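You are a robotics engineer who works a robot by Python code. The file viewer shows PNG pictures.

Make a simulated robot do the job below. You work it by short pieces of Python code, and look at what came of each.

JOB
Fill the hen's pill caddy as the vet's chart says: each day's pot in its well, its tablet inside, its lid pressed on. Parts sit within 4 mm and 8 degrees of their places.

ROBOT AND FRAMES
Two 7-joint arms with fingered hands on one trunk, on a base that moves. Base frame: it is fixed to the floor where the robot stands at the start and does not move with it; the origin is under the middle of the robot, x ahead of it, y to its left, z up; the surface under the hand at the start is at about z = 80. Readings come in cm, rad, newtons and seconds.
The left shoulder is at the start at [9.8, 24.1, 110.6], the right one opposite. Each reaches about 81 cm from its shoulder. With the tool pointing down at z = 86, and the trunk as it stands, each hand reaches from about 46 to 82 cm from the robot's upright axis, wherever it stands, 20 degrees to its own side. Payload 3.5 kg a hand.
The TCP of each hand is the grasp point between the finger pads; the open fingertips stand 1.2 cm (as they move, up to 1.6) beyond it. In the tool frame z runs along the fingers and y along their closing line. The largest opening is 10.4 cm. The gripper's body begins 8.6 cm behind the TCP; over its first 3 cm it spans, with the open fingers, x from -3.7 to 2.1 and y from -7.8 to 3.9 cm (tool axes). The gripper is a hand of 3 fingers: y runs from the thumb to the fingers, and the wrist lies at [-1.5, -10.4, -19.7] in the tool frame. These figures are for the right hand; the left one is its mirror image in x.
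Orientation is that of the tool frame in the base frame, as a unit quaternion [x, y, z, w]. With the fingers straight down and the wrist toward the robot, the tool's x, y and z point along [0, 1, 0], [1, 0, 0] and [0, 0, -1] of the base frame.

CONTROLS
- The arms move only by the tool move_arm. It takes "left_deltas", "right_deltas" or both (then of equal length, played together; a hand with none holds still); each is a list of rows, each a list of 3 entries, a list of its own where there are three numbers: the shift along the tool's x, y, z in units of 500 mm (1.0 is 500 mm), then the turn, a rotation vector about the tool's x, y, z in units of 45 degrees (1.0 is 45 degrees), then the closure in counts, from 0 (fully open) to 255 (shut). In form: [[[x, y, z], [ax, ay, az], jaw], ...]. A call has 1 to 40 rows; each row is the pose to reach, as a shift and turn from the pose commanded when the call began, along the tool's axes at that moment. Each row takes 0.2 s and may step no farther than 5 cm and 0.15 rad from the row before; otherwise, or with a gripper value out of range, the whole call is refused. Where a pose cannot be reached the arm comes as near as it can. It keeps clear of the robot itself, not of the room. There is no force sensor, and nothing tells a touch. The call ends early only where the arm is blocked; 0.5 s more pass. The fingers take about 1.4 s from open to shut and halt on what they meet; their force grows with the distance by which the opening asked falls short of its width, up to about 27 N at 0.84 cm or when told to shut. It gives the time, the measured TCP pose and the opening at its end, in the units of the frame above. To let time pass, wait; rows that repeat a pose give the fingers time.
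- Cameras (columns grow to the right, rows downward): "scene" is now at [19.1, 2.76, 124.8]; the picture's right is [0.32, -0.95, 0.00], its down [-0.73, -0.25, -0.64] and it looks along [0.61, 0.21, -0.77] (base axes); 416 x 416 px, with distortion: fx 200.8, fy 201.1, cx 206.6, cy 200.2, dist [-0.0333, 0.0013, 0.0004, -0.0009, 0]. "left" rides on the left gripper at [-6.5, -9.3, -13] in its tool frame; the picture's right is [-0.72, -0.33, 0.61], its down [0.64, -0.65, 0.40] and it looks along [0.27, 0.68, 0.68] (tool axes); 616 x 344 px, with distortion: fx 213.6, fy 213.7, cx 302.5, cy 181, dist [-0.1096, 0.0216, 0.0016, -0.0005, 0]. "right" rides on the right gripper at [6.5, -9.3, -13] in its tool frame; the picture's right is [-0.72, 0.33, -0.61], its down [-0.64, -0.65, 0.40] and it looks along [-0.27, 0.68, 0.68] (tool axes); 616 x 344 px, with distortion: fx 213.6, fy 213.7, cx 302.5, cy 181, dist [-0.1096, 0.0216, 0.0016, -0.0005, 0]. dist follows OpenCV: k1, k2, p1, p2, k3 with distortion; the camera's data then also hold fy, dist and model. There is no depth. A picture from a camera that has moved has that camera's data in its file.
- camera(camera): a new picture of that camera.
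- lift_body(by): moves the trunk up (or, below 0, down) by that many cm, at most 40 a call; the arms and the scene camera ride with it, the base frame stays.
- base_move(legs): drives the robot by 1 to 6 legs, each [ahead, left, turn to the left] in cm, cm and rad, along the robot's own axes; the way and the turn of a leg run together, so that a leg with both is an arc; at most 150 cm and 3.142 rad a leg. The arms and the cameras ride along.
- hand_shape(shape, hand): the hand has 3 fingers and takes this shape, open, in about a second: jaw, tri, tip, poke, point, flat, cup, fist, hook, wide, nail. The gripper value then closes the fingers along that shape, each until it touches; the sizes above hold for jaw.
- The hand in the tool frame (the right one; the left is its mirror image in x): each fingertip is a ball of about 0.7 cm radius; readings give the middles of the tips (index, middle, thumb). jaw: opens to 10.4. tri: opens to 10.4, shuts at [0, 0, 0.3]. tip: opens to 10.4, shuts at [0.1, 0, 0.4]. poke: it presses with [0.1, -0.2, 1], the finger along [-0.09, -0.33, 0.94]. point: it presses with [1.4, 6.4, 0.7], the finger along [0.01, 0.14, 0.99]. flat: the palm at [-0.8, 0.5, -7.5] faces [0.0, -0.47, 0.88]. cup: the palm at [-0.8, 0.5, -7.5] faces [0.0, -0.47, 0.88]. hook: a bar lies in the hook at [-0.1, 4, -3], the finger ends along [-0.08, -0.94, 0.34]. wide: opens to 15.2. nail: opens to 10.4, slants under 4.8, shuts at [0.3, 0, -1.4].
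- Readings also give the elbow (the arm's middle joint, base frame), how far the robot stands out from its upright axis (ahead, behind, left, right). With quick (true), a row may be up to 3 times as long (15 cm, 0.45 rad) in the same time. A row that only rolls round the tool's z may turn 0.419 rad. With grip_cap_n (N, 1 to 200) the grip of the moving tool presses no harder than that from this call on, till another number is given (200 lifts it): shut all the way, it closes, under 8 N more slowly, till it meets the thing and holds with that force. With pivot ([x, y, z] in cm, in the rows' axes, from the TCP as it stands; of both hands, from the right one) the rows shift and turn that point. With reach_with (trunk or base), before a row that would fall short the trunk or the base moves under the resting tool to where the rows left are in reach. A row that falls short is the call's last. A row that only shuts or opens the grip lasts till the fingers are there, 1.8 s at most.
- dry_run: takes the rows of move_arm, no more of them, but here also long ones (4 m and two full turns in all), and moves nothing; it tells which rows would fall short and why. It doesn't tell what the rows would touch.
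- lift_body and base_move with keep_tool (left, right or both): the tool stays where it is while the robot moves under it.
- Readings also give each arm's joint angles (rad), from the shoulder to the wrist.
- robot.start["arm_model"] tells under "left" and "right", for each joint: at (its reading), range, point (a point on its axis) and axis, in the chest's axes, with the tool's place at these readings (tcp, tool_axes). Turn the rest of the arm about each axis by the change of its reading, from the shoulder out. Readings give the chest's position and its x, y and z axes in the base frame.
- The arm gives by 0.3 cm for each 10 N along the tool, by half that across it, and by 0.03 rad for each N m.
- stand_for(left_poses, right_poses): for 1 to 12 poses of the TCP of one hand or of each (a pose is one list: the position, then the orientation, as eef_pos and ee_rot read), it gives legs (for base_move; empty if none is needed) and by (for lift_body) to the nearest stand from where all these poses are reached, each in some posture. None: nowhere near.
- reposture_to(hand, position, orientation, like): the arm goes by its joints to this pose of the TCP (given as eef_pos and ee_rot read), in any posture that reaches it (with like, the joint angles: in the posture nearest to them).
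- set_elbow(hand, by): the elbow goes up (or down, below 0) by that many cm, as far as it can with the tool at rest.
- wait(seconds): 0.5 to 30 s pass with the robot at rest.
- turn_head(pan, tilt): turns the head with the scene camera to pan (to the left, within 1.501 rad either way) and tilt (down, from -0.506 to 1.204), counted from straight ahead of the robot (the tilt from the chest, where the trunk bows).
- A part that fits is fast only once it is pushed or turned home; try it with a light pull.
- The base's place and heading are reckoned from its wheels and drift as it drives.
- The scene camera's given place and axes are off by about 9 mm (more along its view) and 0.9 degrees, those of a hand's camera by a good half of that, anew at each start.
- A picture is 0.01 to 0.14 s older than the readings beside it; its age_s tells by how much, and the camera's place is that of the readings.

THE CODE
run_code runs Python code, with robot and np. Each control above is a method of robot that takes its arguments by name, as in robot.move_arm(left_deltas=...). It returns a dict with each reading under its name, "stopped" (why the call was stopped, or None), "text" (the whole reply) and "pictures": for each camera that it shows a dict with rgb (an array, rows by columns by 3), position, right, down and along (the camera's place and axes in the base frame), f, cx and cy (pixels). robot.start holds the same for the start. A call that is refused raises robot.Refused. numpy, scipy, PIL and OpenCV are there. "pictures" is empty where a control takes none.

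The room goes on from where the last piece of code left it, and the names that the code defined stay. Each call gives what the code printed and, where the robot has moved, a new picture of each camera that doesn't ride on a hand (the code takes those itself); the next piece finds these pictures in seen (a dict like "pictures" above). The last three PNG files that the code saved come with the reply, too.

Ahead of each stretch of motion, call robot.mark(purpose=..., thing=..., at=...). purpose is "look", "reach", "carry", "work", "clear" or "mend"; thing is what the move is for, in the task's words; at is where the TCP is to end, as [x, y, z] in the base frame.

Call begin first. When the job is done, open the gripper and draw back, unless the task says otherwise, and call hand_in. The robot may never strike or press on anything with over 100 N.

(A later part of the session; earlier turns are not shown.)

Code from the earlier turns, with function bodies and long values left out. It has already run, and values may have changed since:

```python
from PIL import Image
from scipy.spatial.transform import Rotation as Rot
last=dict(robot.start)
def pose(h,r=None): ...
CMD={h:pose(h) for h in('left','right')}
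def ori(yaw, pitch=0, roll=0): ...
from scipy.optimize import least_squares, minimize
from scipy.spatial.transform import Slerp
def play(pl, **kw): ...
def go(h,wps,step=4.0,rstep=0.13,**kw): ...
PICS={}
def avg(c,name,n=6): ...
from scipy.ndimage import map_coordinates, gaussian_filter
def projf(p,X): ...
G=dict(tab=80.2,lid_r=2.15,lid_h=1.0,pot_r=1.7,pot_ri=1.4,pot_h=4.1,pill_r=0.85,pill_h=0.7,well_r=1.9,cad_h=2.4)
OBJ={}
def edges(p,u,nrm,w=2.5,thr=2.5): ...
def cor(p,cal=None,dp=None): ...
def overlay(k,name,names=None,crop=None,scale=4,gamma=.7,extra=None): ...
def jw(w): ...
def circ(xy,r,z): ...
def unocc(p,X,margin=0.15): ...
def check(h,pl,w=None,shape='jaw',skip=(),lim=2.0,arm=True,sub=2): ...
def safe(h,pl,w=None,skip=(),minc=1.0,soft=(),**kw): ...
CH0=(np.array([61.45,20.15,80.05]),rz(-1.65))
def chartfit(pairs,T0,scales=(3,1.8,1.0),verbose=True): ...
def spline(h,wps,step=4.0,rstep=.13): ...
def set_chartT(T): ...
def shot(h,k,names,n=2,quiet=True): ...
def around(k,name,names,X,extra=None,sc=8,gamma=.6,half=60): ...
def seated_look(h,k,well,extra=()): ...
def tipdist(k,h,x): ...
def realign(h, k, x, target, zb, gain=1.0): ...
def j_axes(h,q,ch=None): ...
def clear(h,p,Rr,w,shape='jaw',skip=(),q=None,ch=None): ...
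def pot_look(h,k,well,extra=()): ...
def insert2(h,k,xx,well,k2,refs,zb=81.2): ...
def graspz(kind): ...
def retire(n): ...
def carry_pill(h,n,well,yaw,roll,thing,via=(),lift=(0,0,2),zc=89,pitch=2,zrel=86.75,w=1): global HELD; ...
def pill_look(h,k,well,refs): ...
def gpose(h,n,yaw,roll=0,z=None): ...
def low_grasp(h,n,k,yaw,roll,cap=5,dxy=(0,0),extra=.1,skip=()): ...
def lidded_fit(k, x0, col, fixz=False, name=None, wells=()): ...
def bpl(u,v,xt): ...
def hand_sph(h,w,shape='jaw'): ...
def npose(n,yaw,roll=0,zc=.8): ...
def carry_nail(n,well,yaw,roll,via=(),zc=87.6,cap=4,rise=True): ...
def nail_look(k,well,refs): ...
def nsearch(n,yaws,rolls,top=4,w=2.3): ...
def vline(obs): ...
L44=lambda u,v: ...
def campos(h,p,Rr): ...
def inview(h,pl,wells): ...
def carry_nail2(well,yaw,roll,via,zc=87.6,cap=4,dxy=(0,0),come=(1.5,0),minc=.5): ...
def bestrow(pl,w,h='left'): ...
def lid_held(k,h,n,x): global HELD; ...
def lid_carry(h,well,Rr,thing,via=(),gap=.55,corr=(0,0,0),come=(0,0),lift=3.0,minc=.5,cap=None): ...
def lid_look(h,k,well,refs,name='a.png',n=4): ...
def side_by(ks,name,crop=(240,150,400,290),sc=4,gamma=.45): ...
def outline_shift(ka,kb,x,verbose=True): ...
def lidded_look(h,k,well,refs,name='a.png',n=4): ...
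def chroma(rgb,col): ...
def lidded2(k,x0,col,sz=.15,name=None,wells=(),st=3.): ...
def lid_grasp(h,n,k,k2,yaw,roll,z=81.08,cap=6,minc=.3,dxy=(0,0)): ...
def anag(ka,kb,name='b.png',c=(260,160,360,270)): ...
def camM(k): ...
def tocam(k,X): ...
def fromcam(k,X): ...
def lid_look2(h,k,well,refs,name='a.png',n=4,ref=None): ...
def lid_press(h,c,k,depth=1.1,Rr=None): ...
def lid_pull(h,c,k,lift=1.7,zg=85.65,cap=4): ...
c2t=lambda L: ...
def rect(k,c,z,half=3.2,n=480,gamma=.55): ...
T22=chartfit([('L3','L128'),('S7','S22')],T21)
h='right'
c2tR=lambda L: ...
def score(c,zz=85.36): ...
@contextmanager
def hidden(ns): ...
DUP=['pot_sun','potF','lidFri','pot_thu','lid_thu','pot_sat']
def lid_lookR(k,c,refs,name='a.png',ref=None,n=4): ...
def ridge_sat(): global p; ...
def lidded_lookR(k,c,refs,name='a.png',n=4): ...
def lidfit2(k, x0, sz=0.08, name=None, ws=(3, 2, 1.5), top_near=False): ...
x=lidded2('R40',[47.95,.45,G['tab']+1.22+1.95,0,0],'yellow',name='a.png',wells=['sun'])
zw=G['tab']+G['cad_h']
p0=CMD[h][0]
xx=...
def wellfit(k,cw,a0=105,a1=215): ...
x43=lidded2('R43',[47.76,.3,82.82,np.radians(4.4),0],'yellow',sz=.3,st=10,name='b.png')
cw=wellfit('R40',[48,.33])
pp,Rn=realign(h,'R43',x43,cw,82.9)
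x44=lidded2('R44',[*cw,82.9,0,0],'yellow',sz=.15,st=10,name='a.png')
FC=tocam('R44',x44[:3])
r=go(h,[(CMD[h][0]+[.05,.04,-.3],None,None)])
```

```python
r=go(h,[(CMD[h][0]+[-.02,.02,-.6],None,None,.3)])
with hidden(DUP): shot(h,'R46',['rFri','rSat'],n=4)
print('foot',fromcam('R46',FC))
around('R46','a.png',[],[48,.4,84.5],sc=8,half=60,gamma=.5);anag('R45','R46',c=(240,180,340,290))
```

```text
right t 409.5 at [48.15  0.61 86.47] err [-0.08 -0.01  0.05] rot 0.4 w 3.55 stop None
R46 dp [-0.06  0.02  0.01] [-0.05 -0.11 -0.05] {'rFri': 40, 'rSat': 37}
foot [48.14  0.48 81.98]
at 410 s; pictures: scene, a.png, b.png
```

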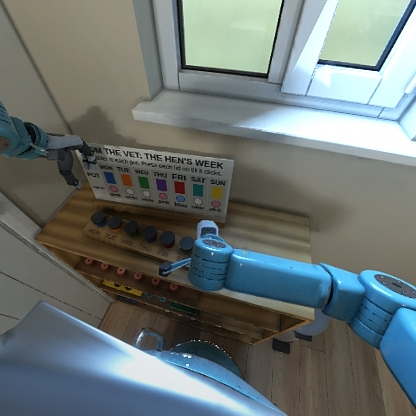

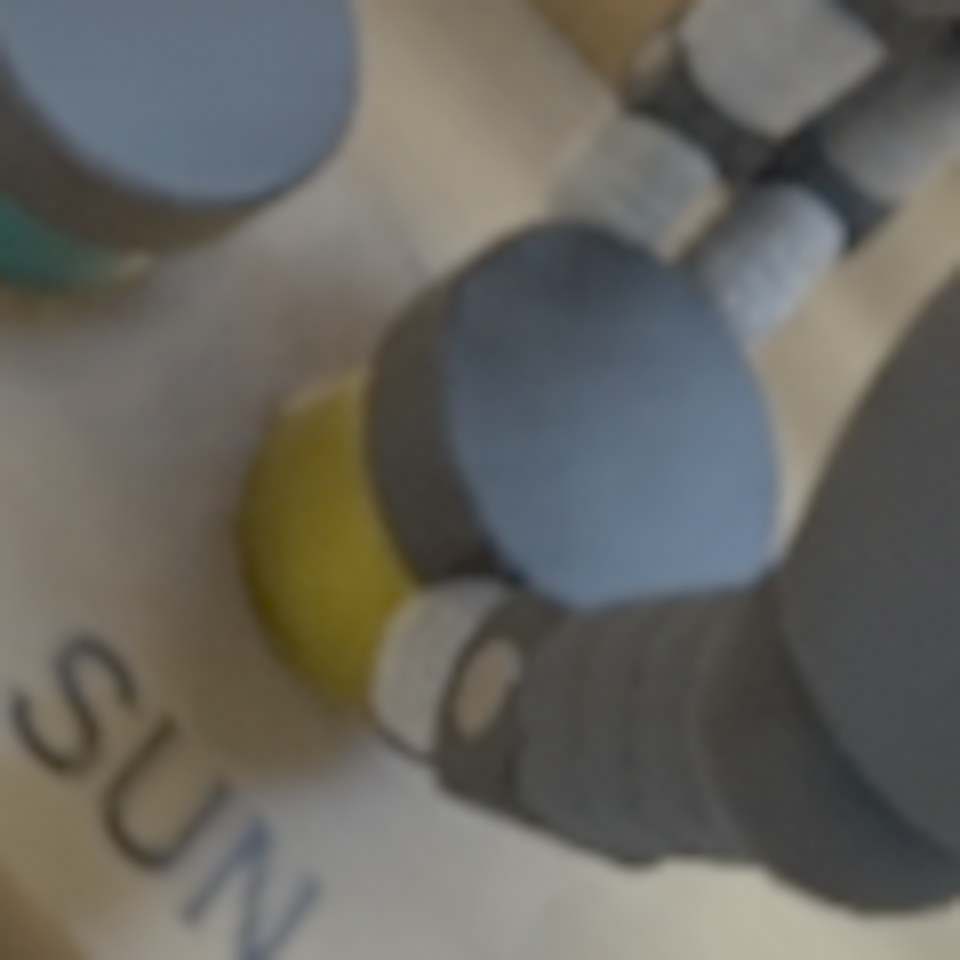

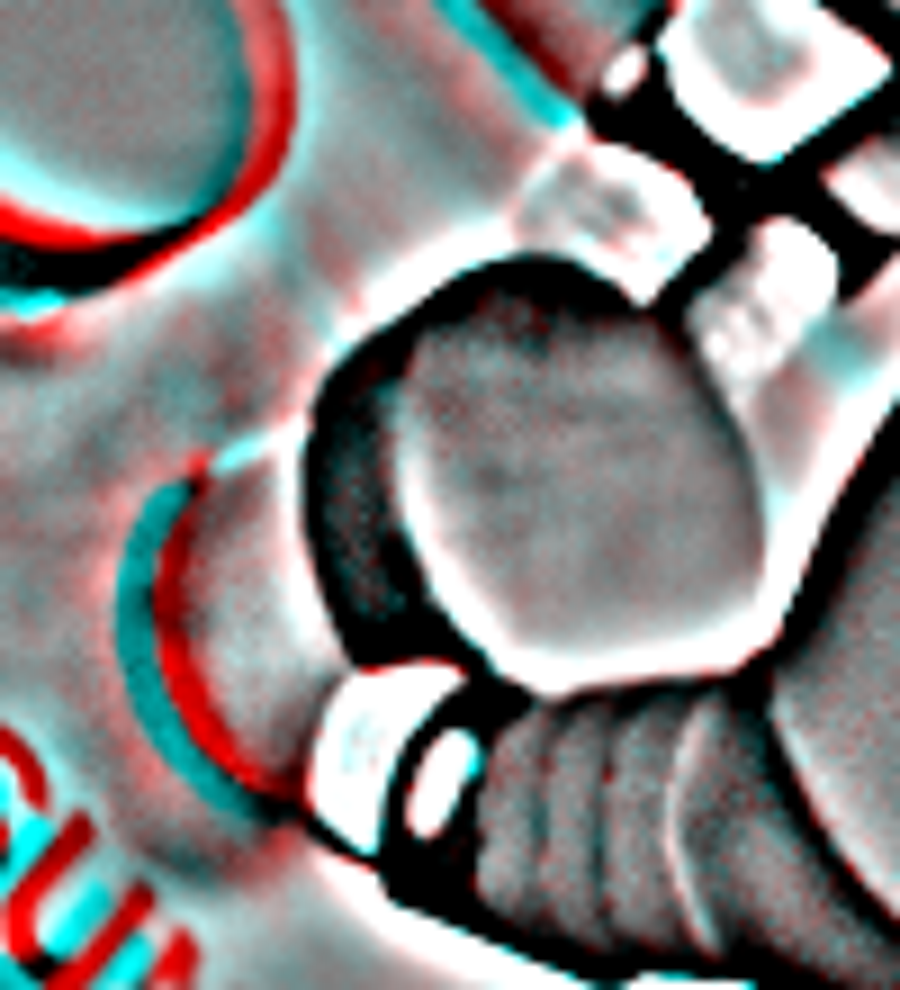

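```python
r=go(h,[(CMD[h][0]+[0,-.03,-.88],None,None,.45)])
robot.mark(purpose='clear',thing='yellow pot (Sunday)',at=[45,-25,102])
r=go(h,[(None,None,jw(6.0))])
OBJ['lid_sun']={'kind':'lid','xy':np.array([48.08,.25]),'dz':4.35};DUP.append('lid_sun')
plR=spline(h,[(CMD[h][0]+[0,0,2.6],None,None,1.3),([47.5,-8,93],ori(18,0,0)),([45,-25,102],ori(28,0,0),jw(7))])
check(h,plR,skip=['table'],lim=4)
r=play({h:plR[:3]})
xa,xb=lidded_lookR('R47',np.array([48.08,.35]),['rFri','rSat'])
xs=lidfit2('R47',[48.08,.35,84.25,0,0],sz=.5);xs=lidfit2('R47',[48.55,6.3,84.25,0,0],sz=.5);xs=lidfit2('R47',[49.02,12.35,84.25,0,0],sz=.5);xs=lidfit2('R47',[49.5,18.3,84.25,0,0],sz=.5)
lidfit2('R38',[47.95,.45,84.4,0,0],sz=.5);lidfit2('R28',[48.4,6.3,84.4,0,0],sz=.5)
Image.fromarray((255*(PICS['R47']['rgb']/255)**.7).astype('uint8')).resize((1232,688)).save('b.png')
```

```text
right t 410.3 at [48.16  0.68 85.53] err [-0.07  0.09 -0.01] rot 0.4 w 3.55 stop None
right t 411.7 at [48.15  0.68 85.56] err [-0.08  0.09  0.02] rot 0.4 w 6.3 stop None
right 11 rows; ikerr 0.0 q [ 1.26  1.07 -1.16  2.46  1.05 -1.26  0.75] {'lid_sun': (0.5, 'thumb', 0), 'pot_sun': (0.9, 'thumb', 0), 'caddy': (1.8, 'thumb', 0), 'lid_sat': (2.6, 'finger', 0), 'pot_sat': (2.9, 'finger', 0)}
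right t 412.8 at [48.05 -0.5  89.01] err [-0.08  0.06  0.3 ] rot 0.4 w 6.35 stop None
R47 dp [-0.02  0.07 -0.04] [-0.09 -0.05 -0.01] {'rFri': 40, 'rSat': 39}
R47 bottom centre [47.97  0.45 84.45] tilt deg [ 2.35 -0.46] r,h [2.13 1.29] n [40, 27, 34] med 0.1
R47 bottom centre [48.25  0.34 84.03] tilt deg [ 2.28 -0.49] r,h [2.18 1.33] n [40, 27, 34] med 0.08
toff [-0.17  0.02  0.27]
R47 centre [48.14  0.38 84.29] tilt [0.7  0.44] n 90 med 0.08
R47 centre [48.55  6.28 84.29] tilt [0.38 0.38] n 89 med 0.12
R47 centre [49.12 12.46 84.22] tilt [ 0.11 -1.36] n 90 med 0.12
R47 centre [49.49 18.31 84.33] tilt [-1.11 -0.32] n 89 med 0.14
R38 centre [48.01  0.43 84.39] tilt [-0.09  0.45] n 78 med 0.04
R28 centre [48.43  6.24 84.48] tilt [ 0.27 -0.22] n 90 med 0.11
at 413 s; pictures: scene, a.png, b.png
```

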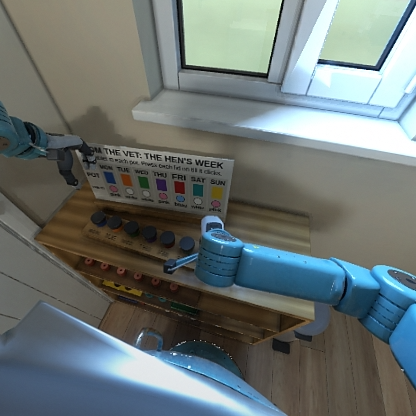

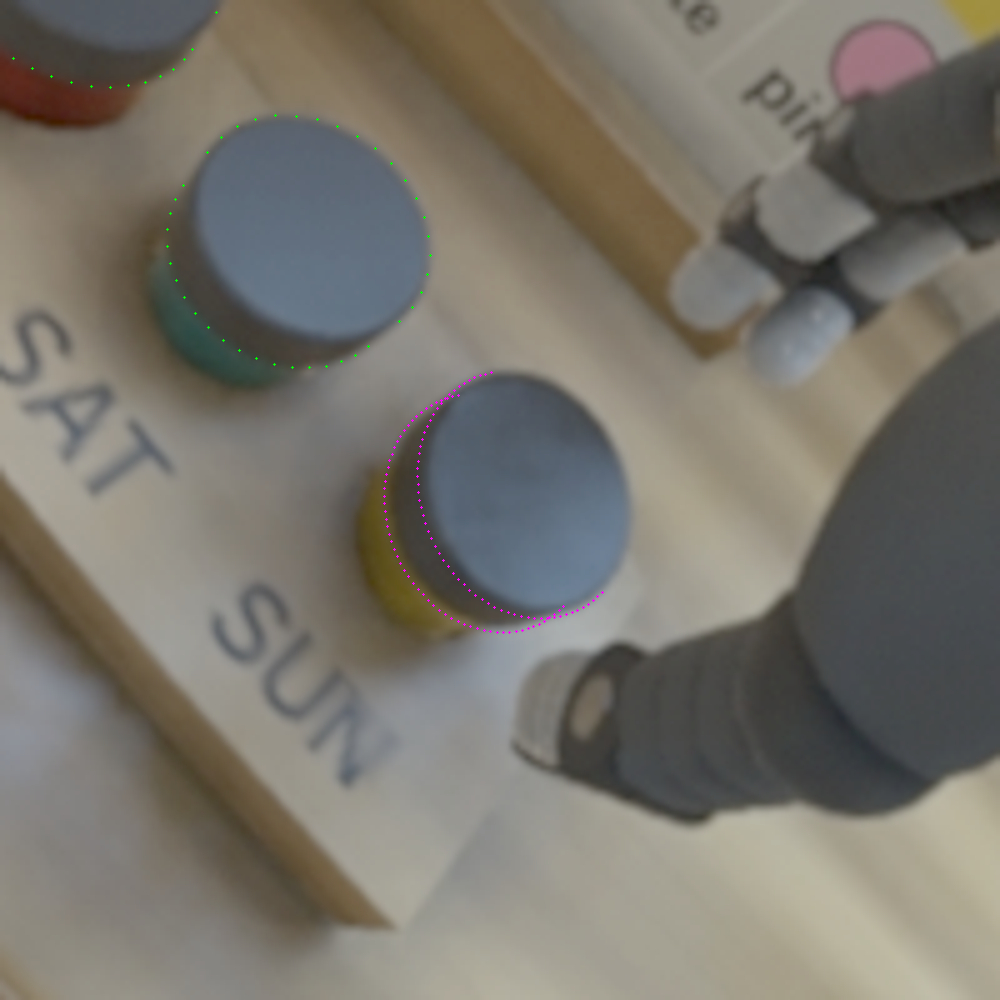

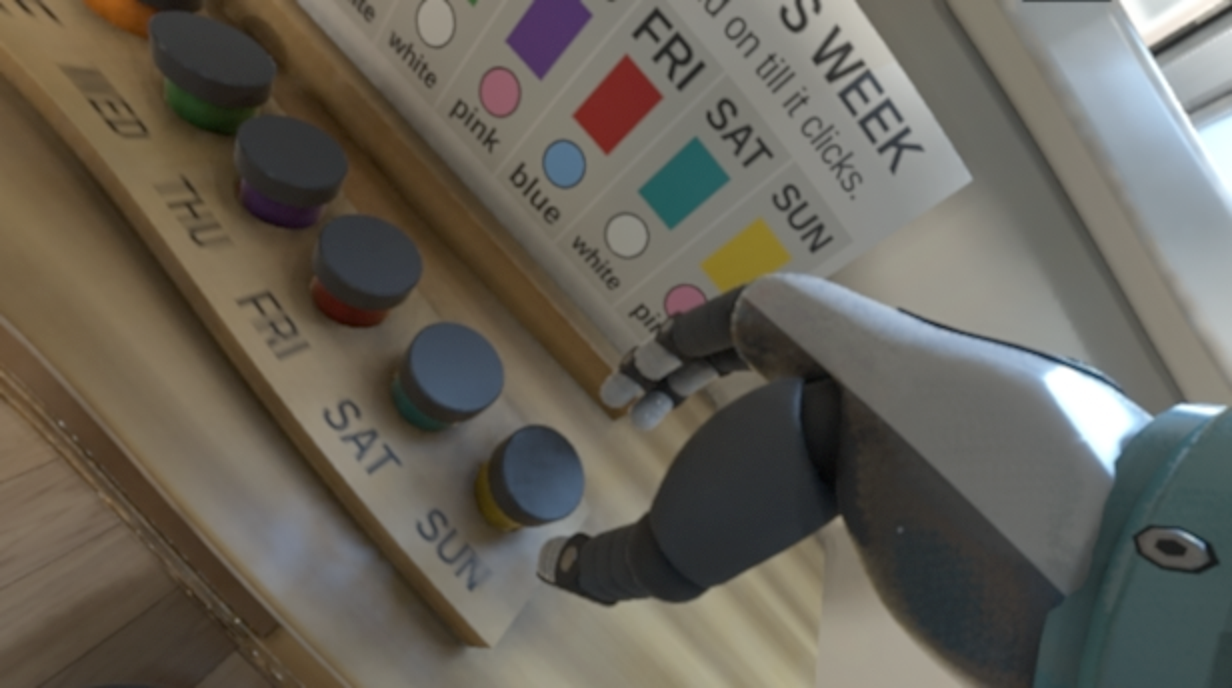

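```python
r=safe(h,plR[3:],skip=['table'],minc=2)
p=avg('scene','S25',6);p['name']='S25'
overlay('S25','a.png',[],crop=(55,135,275,295),scale=5)
shot('left','L129',[],n=4);Image.fromarray((255*(PICS['L129']['rgb']/255)**.7).astype('uint8')).resize((1232,688)).save('b.png')
T25=chartfit([('S7','S25')],T22);print(CH0[0])
for w in['mon','tue','wed','thu','fri','sat','sun']:
    u=projf(cor(PICS['L129']),np.r_[OBJ[w]['xy'],85][None])[0];print(w,OBJ[w]['xy'],u)
print({k:last[k] for k in['left_eef_pos','right_eef_pos','left_gripper_width','right_gripper_width']})
```

```text
right 8 rows; ikerr 0.0 q [ 1.27  1.08 -1.17  2.46  1.05 -1.26  0.76] {}
right t 414.9 at [ 44.92 -25.05 101.95] err [-0.08 -0.05 -0.05] rot 0.4 w 6.83 stop None
noise 0.646878066603704
chart foot centre [62.03 20.1  79.83] yaw,pitch,roll [2.61 0.09 0.21] rms 0.083
[[59.58 -3.04 79.75]
 [57.49 42.91 79.92]
 [66.57 -2.72 79.74]
 [64.48 43.23 79.91]]
[61.45 20.15 80.05]
mon [50.92 36.09] [361.25 267.44]
tue [50.45 30.12] [400.12 254.42]
wed [49.98 24.13] [444.7 238.5]
thu [49.51 18.14] [494.94 219.6 ]
fri [49.02 12.17] [553.17 197.83]
sat [48.55  6.19] [639.67 171.65]
sun [48.08  0.21] [886.69 123.27]
{'left_eef_pos': [51.85, 32.85, 103.08], 'right_eef_pos': [44.92, -25.05, 101.95], 'left_gripper_width': 5.33, 'right_gripper_width': 6.83}
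at 415 s; pictures: scene, a.png, b.png
```

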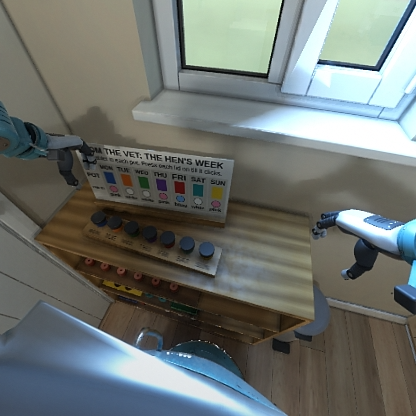

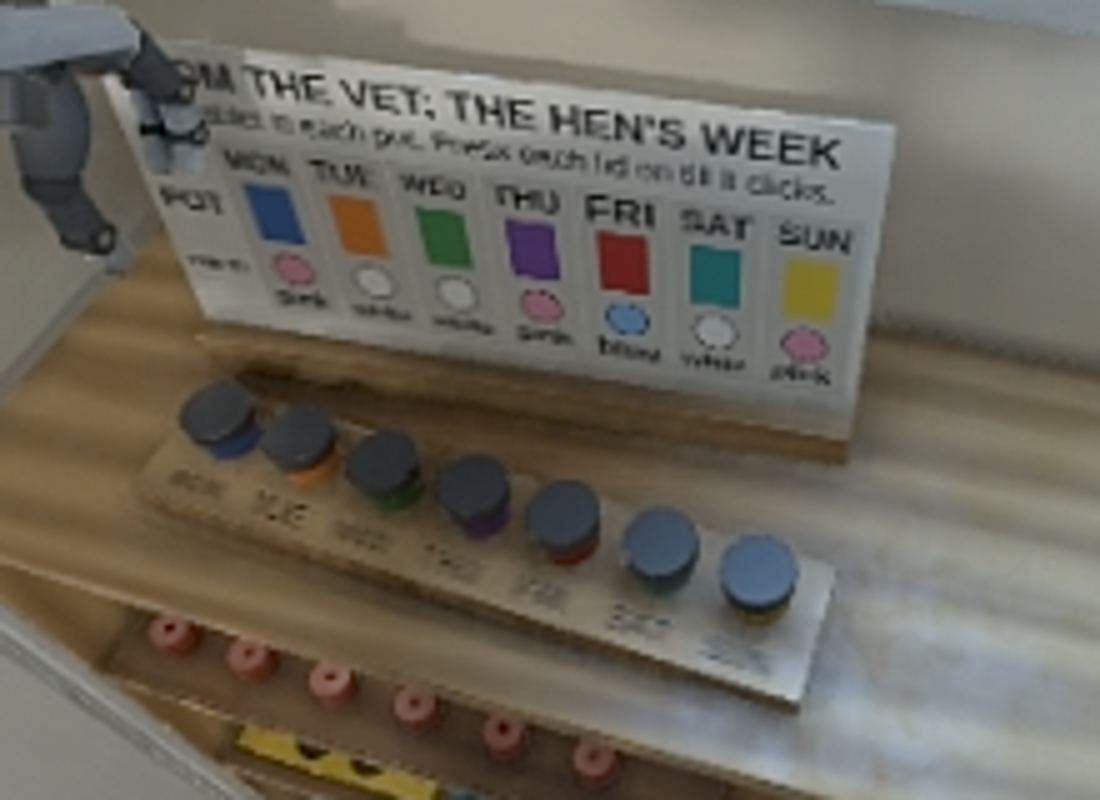

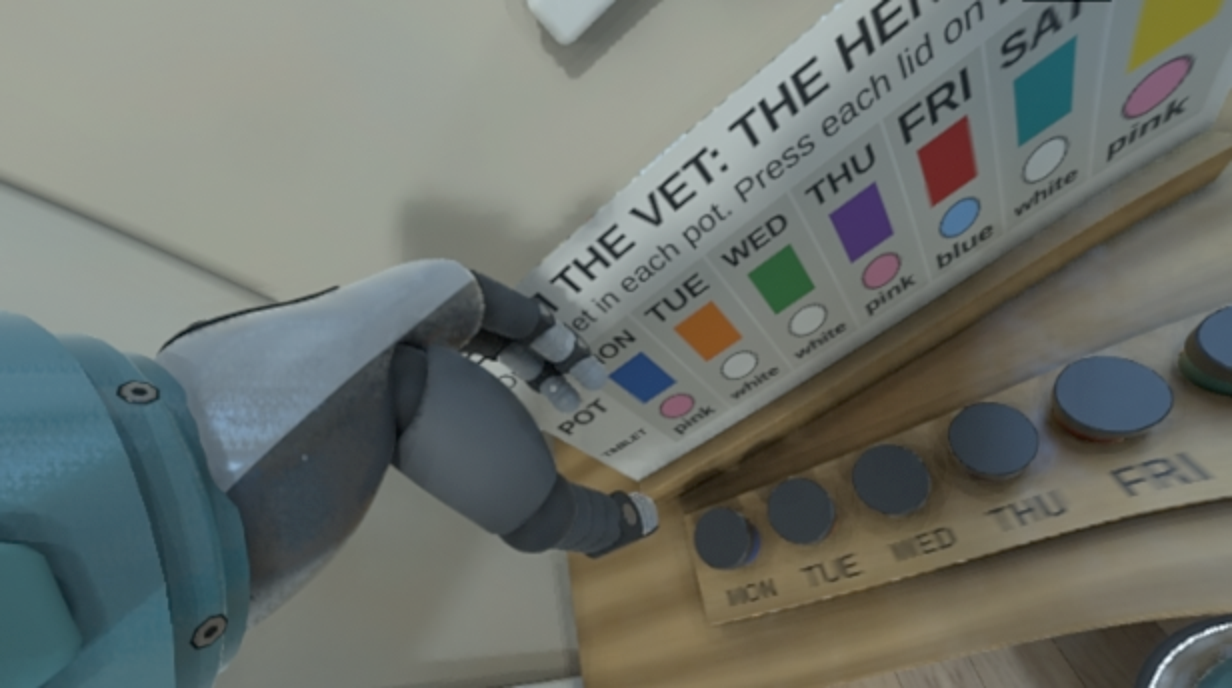

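```python
for w in['mon','tue','wed','thu','fri']:
    xx=lidfit2('L129',[*OBJ[w]['xy'],84.28,0,0],sz=.1);print('   ',w,'off',xx[:2]-OBJ[w]['xy'])
for k,w in [('L91','mon'),('L101','tue'),('L111','wed'),('L122','thu'),('L122','fri')]:
    xx=lidfit2(k,[*OBJ[w]['xy'],84.28,0,0],sz=.3);print('   ',w,'off',xx[:2]-OBJ[w]['xy'])
set_chartT(T25)
for hh in('left','right'):
    c=clear(hh,*pose(hh),last[hh+'_gripper_width'],q=np.array(last[hh+'_joint angles']));print(hh,sorted([(v[0],k) for k,v in c.items()])[:4])
```

```text
L129 centre [50.76 36.13 84.4 ] tilt [-3.72 -4.91] n 69 med 0.1
    mon off [-0.16  0.04]
L129 centre [50.42 30.26 84.33] tilt [-4.17 -6.63] n 87 med 0.29
    tue off [-0.03  0.15]
L129 centre [50.03 24.24 84.36] tilt [-11.04  -1.99] n 89 med 0.23
    wed off [0.05 0.11]
L129 centre [49.55 18.06 84.36] tilt [-4.45  6.09] n 69 med 0.16
    thu off [ 0.05 -0.09]
L129 centre [49.1  12.19 84.35] tilt [-3.34 10.11] n 86 med 0.26
    fri off [0.08 0.02]
L91 centre [50.9  36.14 84.26] tilt [-0.3  -0.39] n 72 med 0.11
    mon off [-0.02  0.05]
L101 centre [50.22 29.98 84.68] tilt [3.24 0.77] n 68 med 0.13
    tue off [-0.24 -0.13]
L111 centre [50.11 24.26 84.1 ] tilt [-1.69 -0.94] n 69 med 0.12
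    wed off [0.13 0.14]
L122 centre [49.66 18.16 84.22] tilt [ 0.09 -0.17] n 70 med 0.1
    thu off [0.16 0.02]
L122 centre [49.1  12.22 84.39] tilt [ 1.65 -0.05] n 88 med 0.11
    fri off [0.08 0.05]
left [(3.9, 'lwall'), (5.7, 'board'), (13.7, 'sill'), (16.1, 'knob')]
right [(16.3, 'sill'), (20.7, 'table'), (20.7, 'wall'), (23.6, 'board')]
at 415 s; pictures: none, as the robot has not moved
```

```python
for k in['L104','L108','L114','L117','L118','L119','L120','L122','R24','R28','R29','R30']:
    for w in['mon','tue','wed']:
        p=cor(PICS[k]);u=projf(p,circ(OBJ[w]['xy'],2.3,85.));
        if u[:,0].min()>3 and u[:,0].max()<612 and u[:,1].min()>3 and u[:,1].max()<340 and unocc(p,np.array([np.r_[OBJ[w]['xy'],85.4]]),0)[0]:
            print(w,end=' ');lidfit2(k,[*(OBJ[w]['xy']+([0,.15] if k[0]=='R' else 0)),84.28,0,0],sz=.3)
around('R24','a.png',[],[50.2,27,84.5],sc=6,half=75,gamma=.55)
around('L118','b.png',[],[50.4,30,84.5],sc=7,half=65,gamma=.55)
```

```text
mon L104 centre [51.06 36.62 84.05] tilt [-1.92 -1.41] n 83 med 0.06
wed L104 centre [49.8  23.86 84.44] tilt [-1.21 15.23] n 40 med 0.44
mon L108 centre [50.99 36.39 84.15] tilt [-0.68 -1.16] n 90 med 0.11
tue L114 centre [50.54 30.36 84.24] tilt [-0.39 -1.75] n 89 med 0.11
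tue L117 centre [50.53 30.34 84.26] tilt [ 0.13 -1.86] n 89 med 0.11
tue L118 centre [50.65 30.32 84.35] tilt [-0.02 -1.76] n 88 med 0.12
wed L118 centre [50.16 24.3  84.33] tilt [-1.48 -0.85] n 65 med 0.12
tue L119 centre [50.47 30.28 84.28] tilt [-0.03 -1.69] n 89 med 0.12
tue L120 centre [50.53 30.3  84.24] tilt [-0.32 -1.77] n 88 med 0.12
tue L122 centre [50.47 30.22 84.29] tilt [ 0.38 -1.26] n 88 med 0.12
wed R24 centre [49.91 24.48 84.21] tilt [-1.32 -1.55] n 89 med 0.13
wed R28 centre [49.85 24.4  84.32] tilt [-1.47 -0.72] n 90 med 0.16
wed R29 centre [49.86 24.54 84.31] tilt [-1.98 -0.9 ] n 90 med 0.14
tue R30 centre [50.32 30.32 84.39] tilt [-1.25 -0.8 ] n 81 med 0.12
wed R30 centre [49.93 24.45 84.24] tilt [-2.38 -1.36] n 90 med 0.16
at 415 s; pictures: a.png, b.png
```

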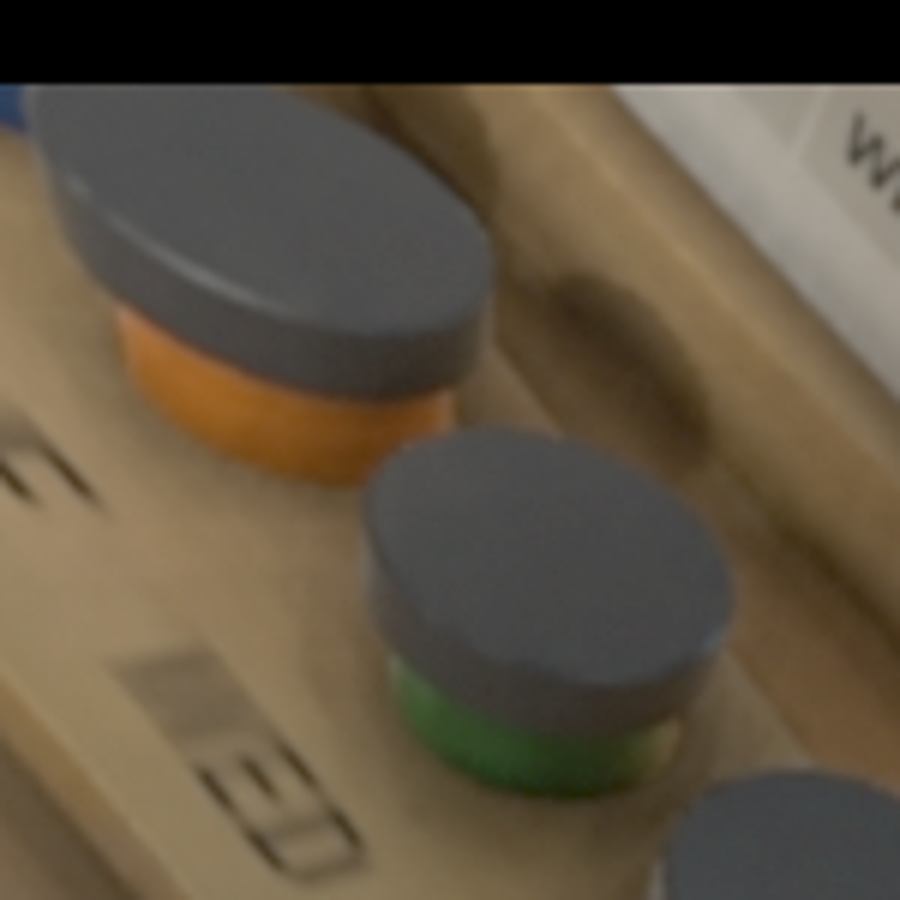

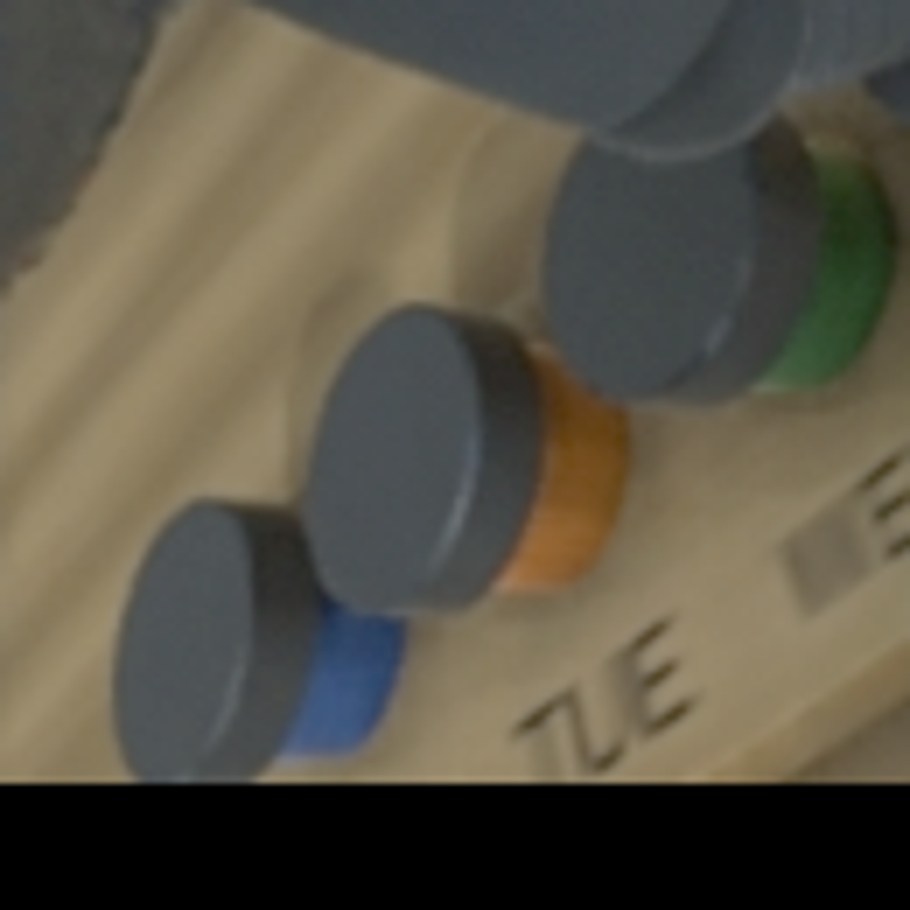

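Request:
hand_in()

```text
Handed in.
```

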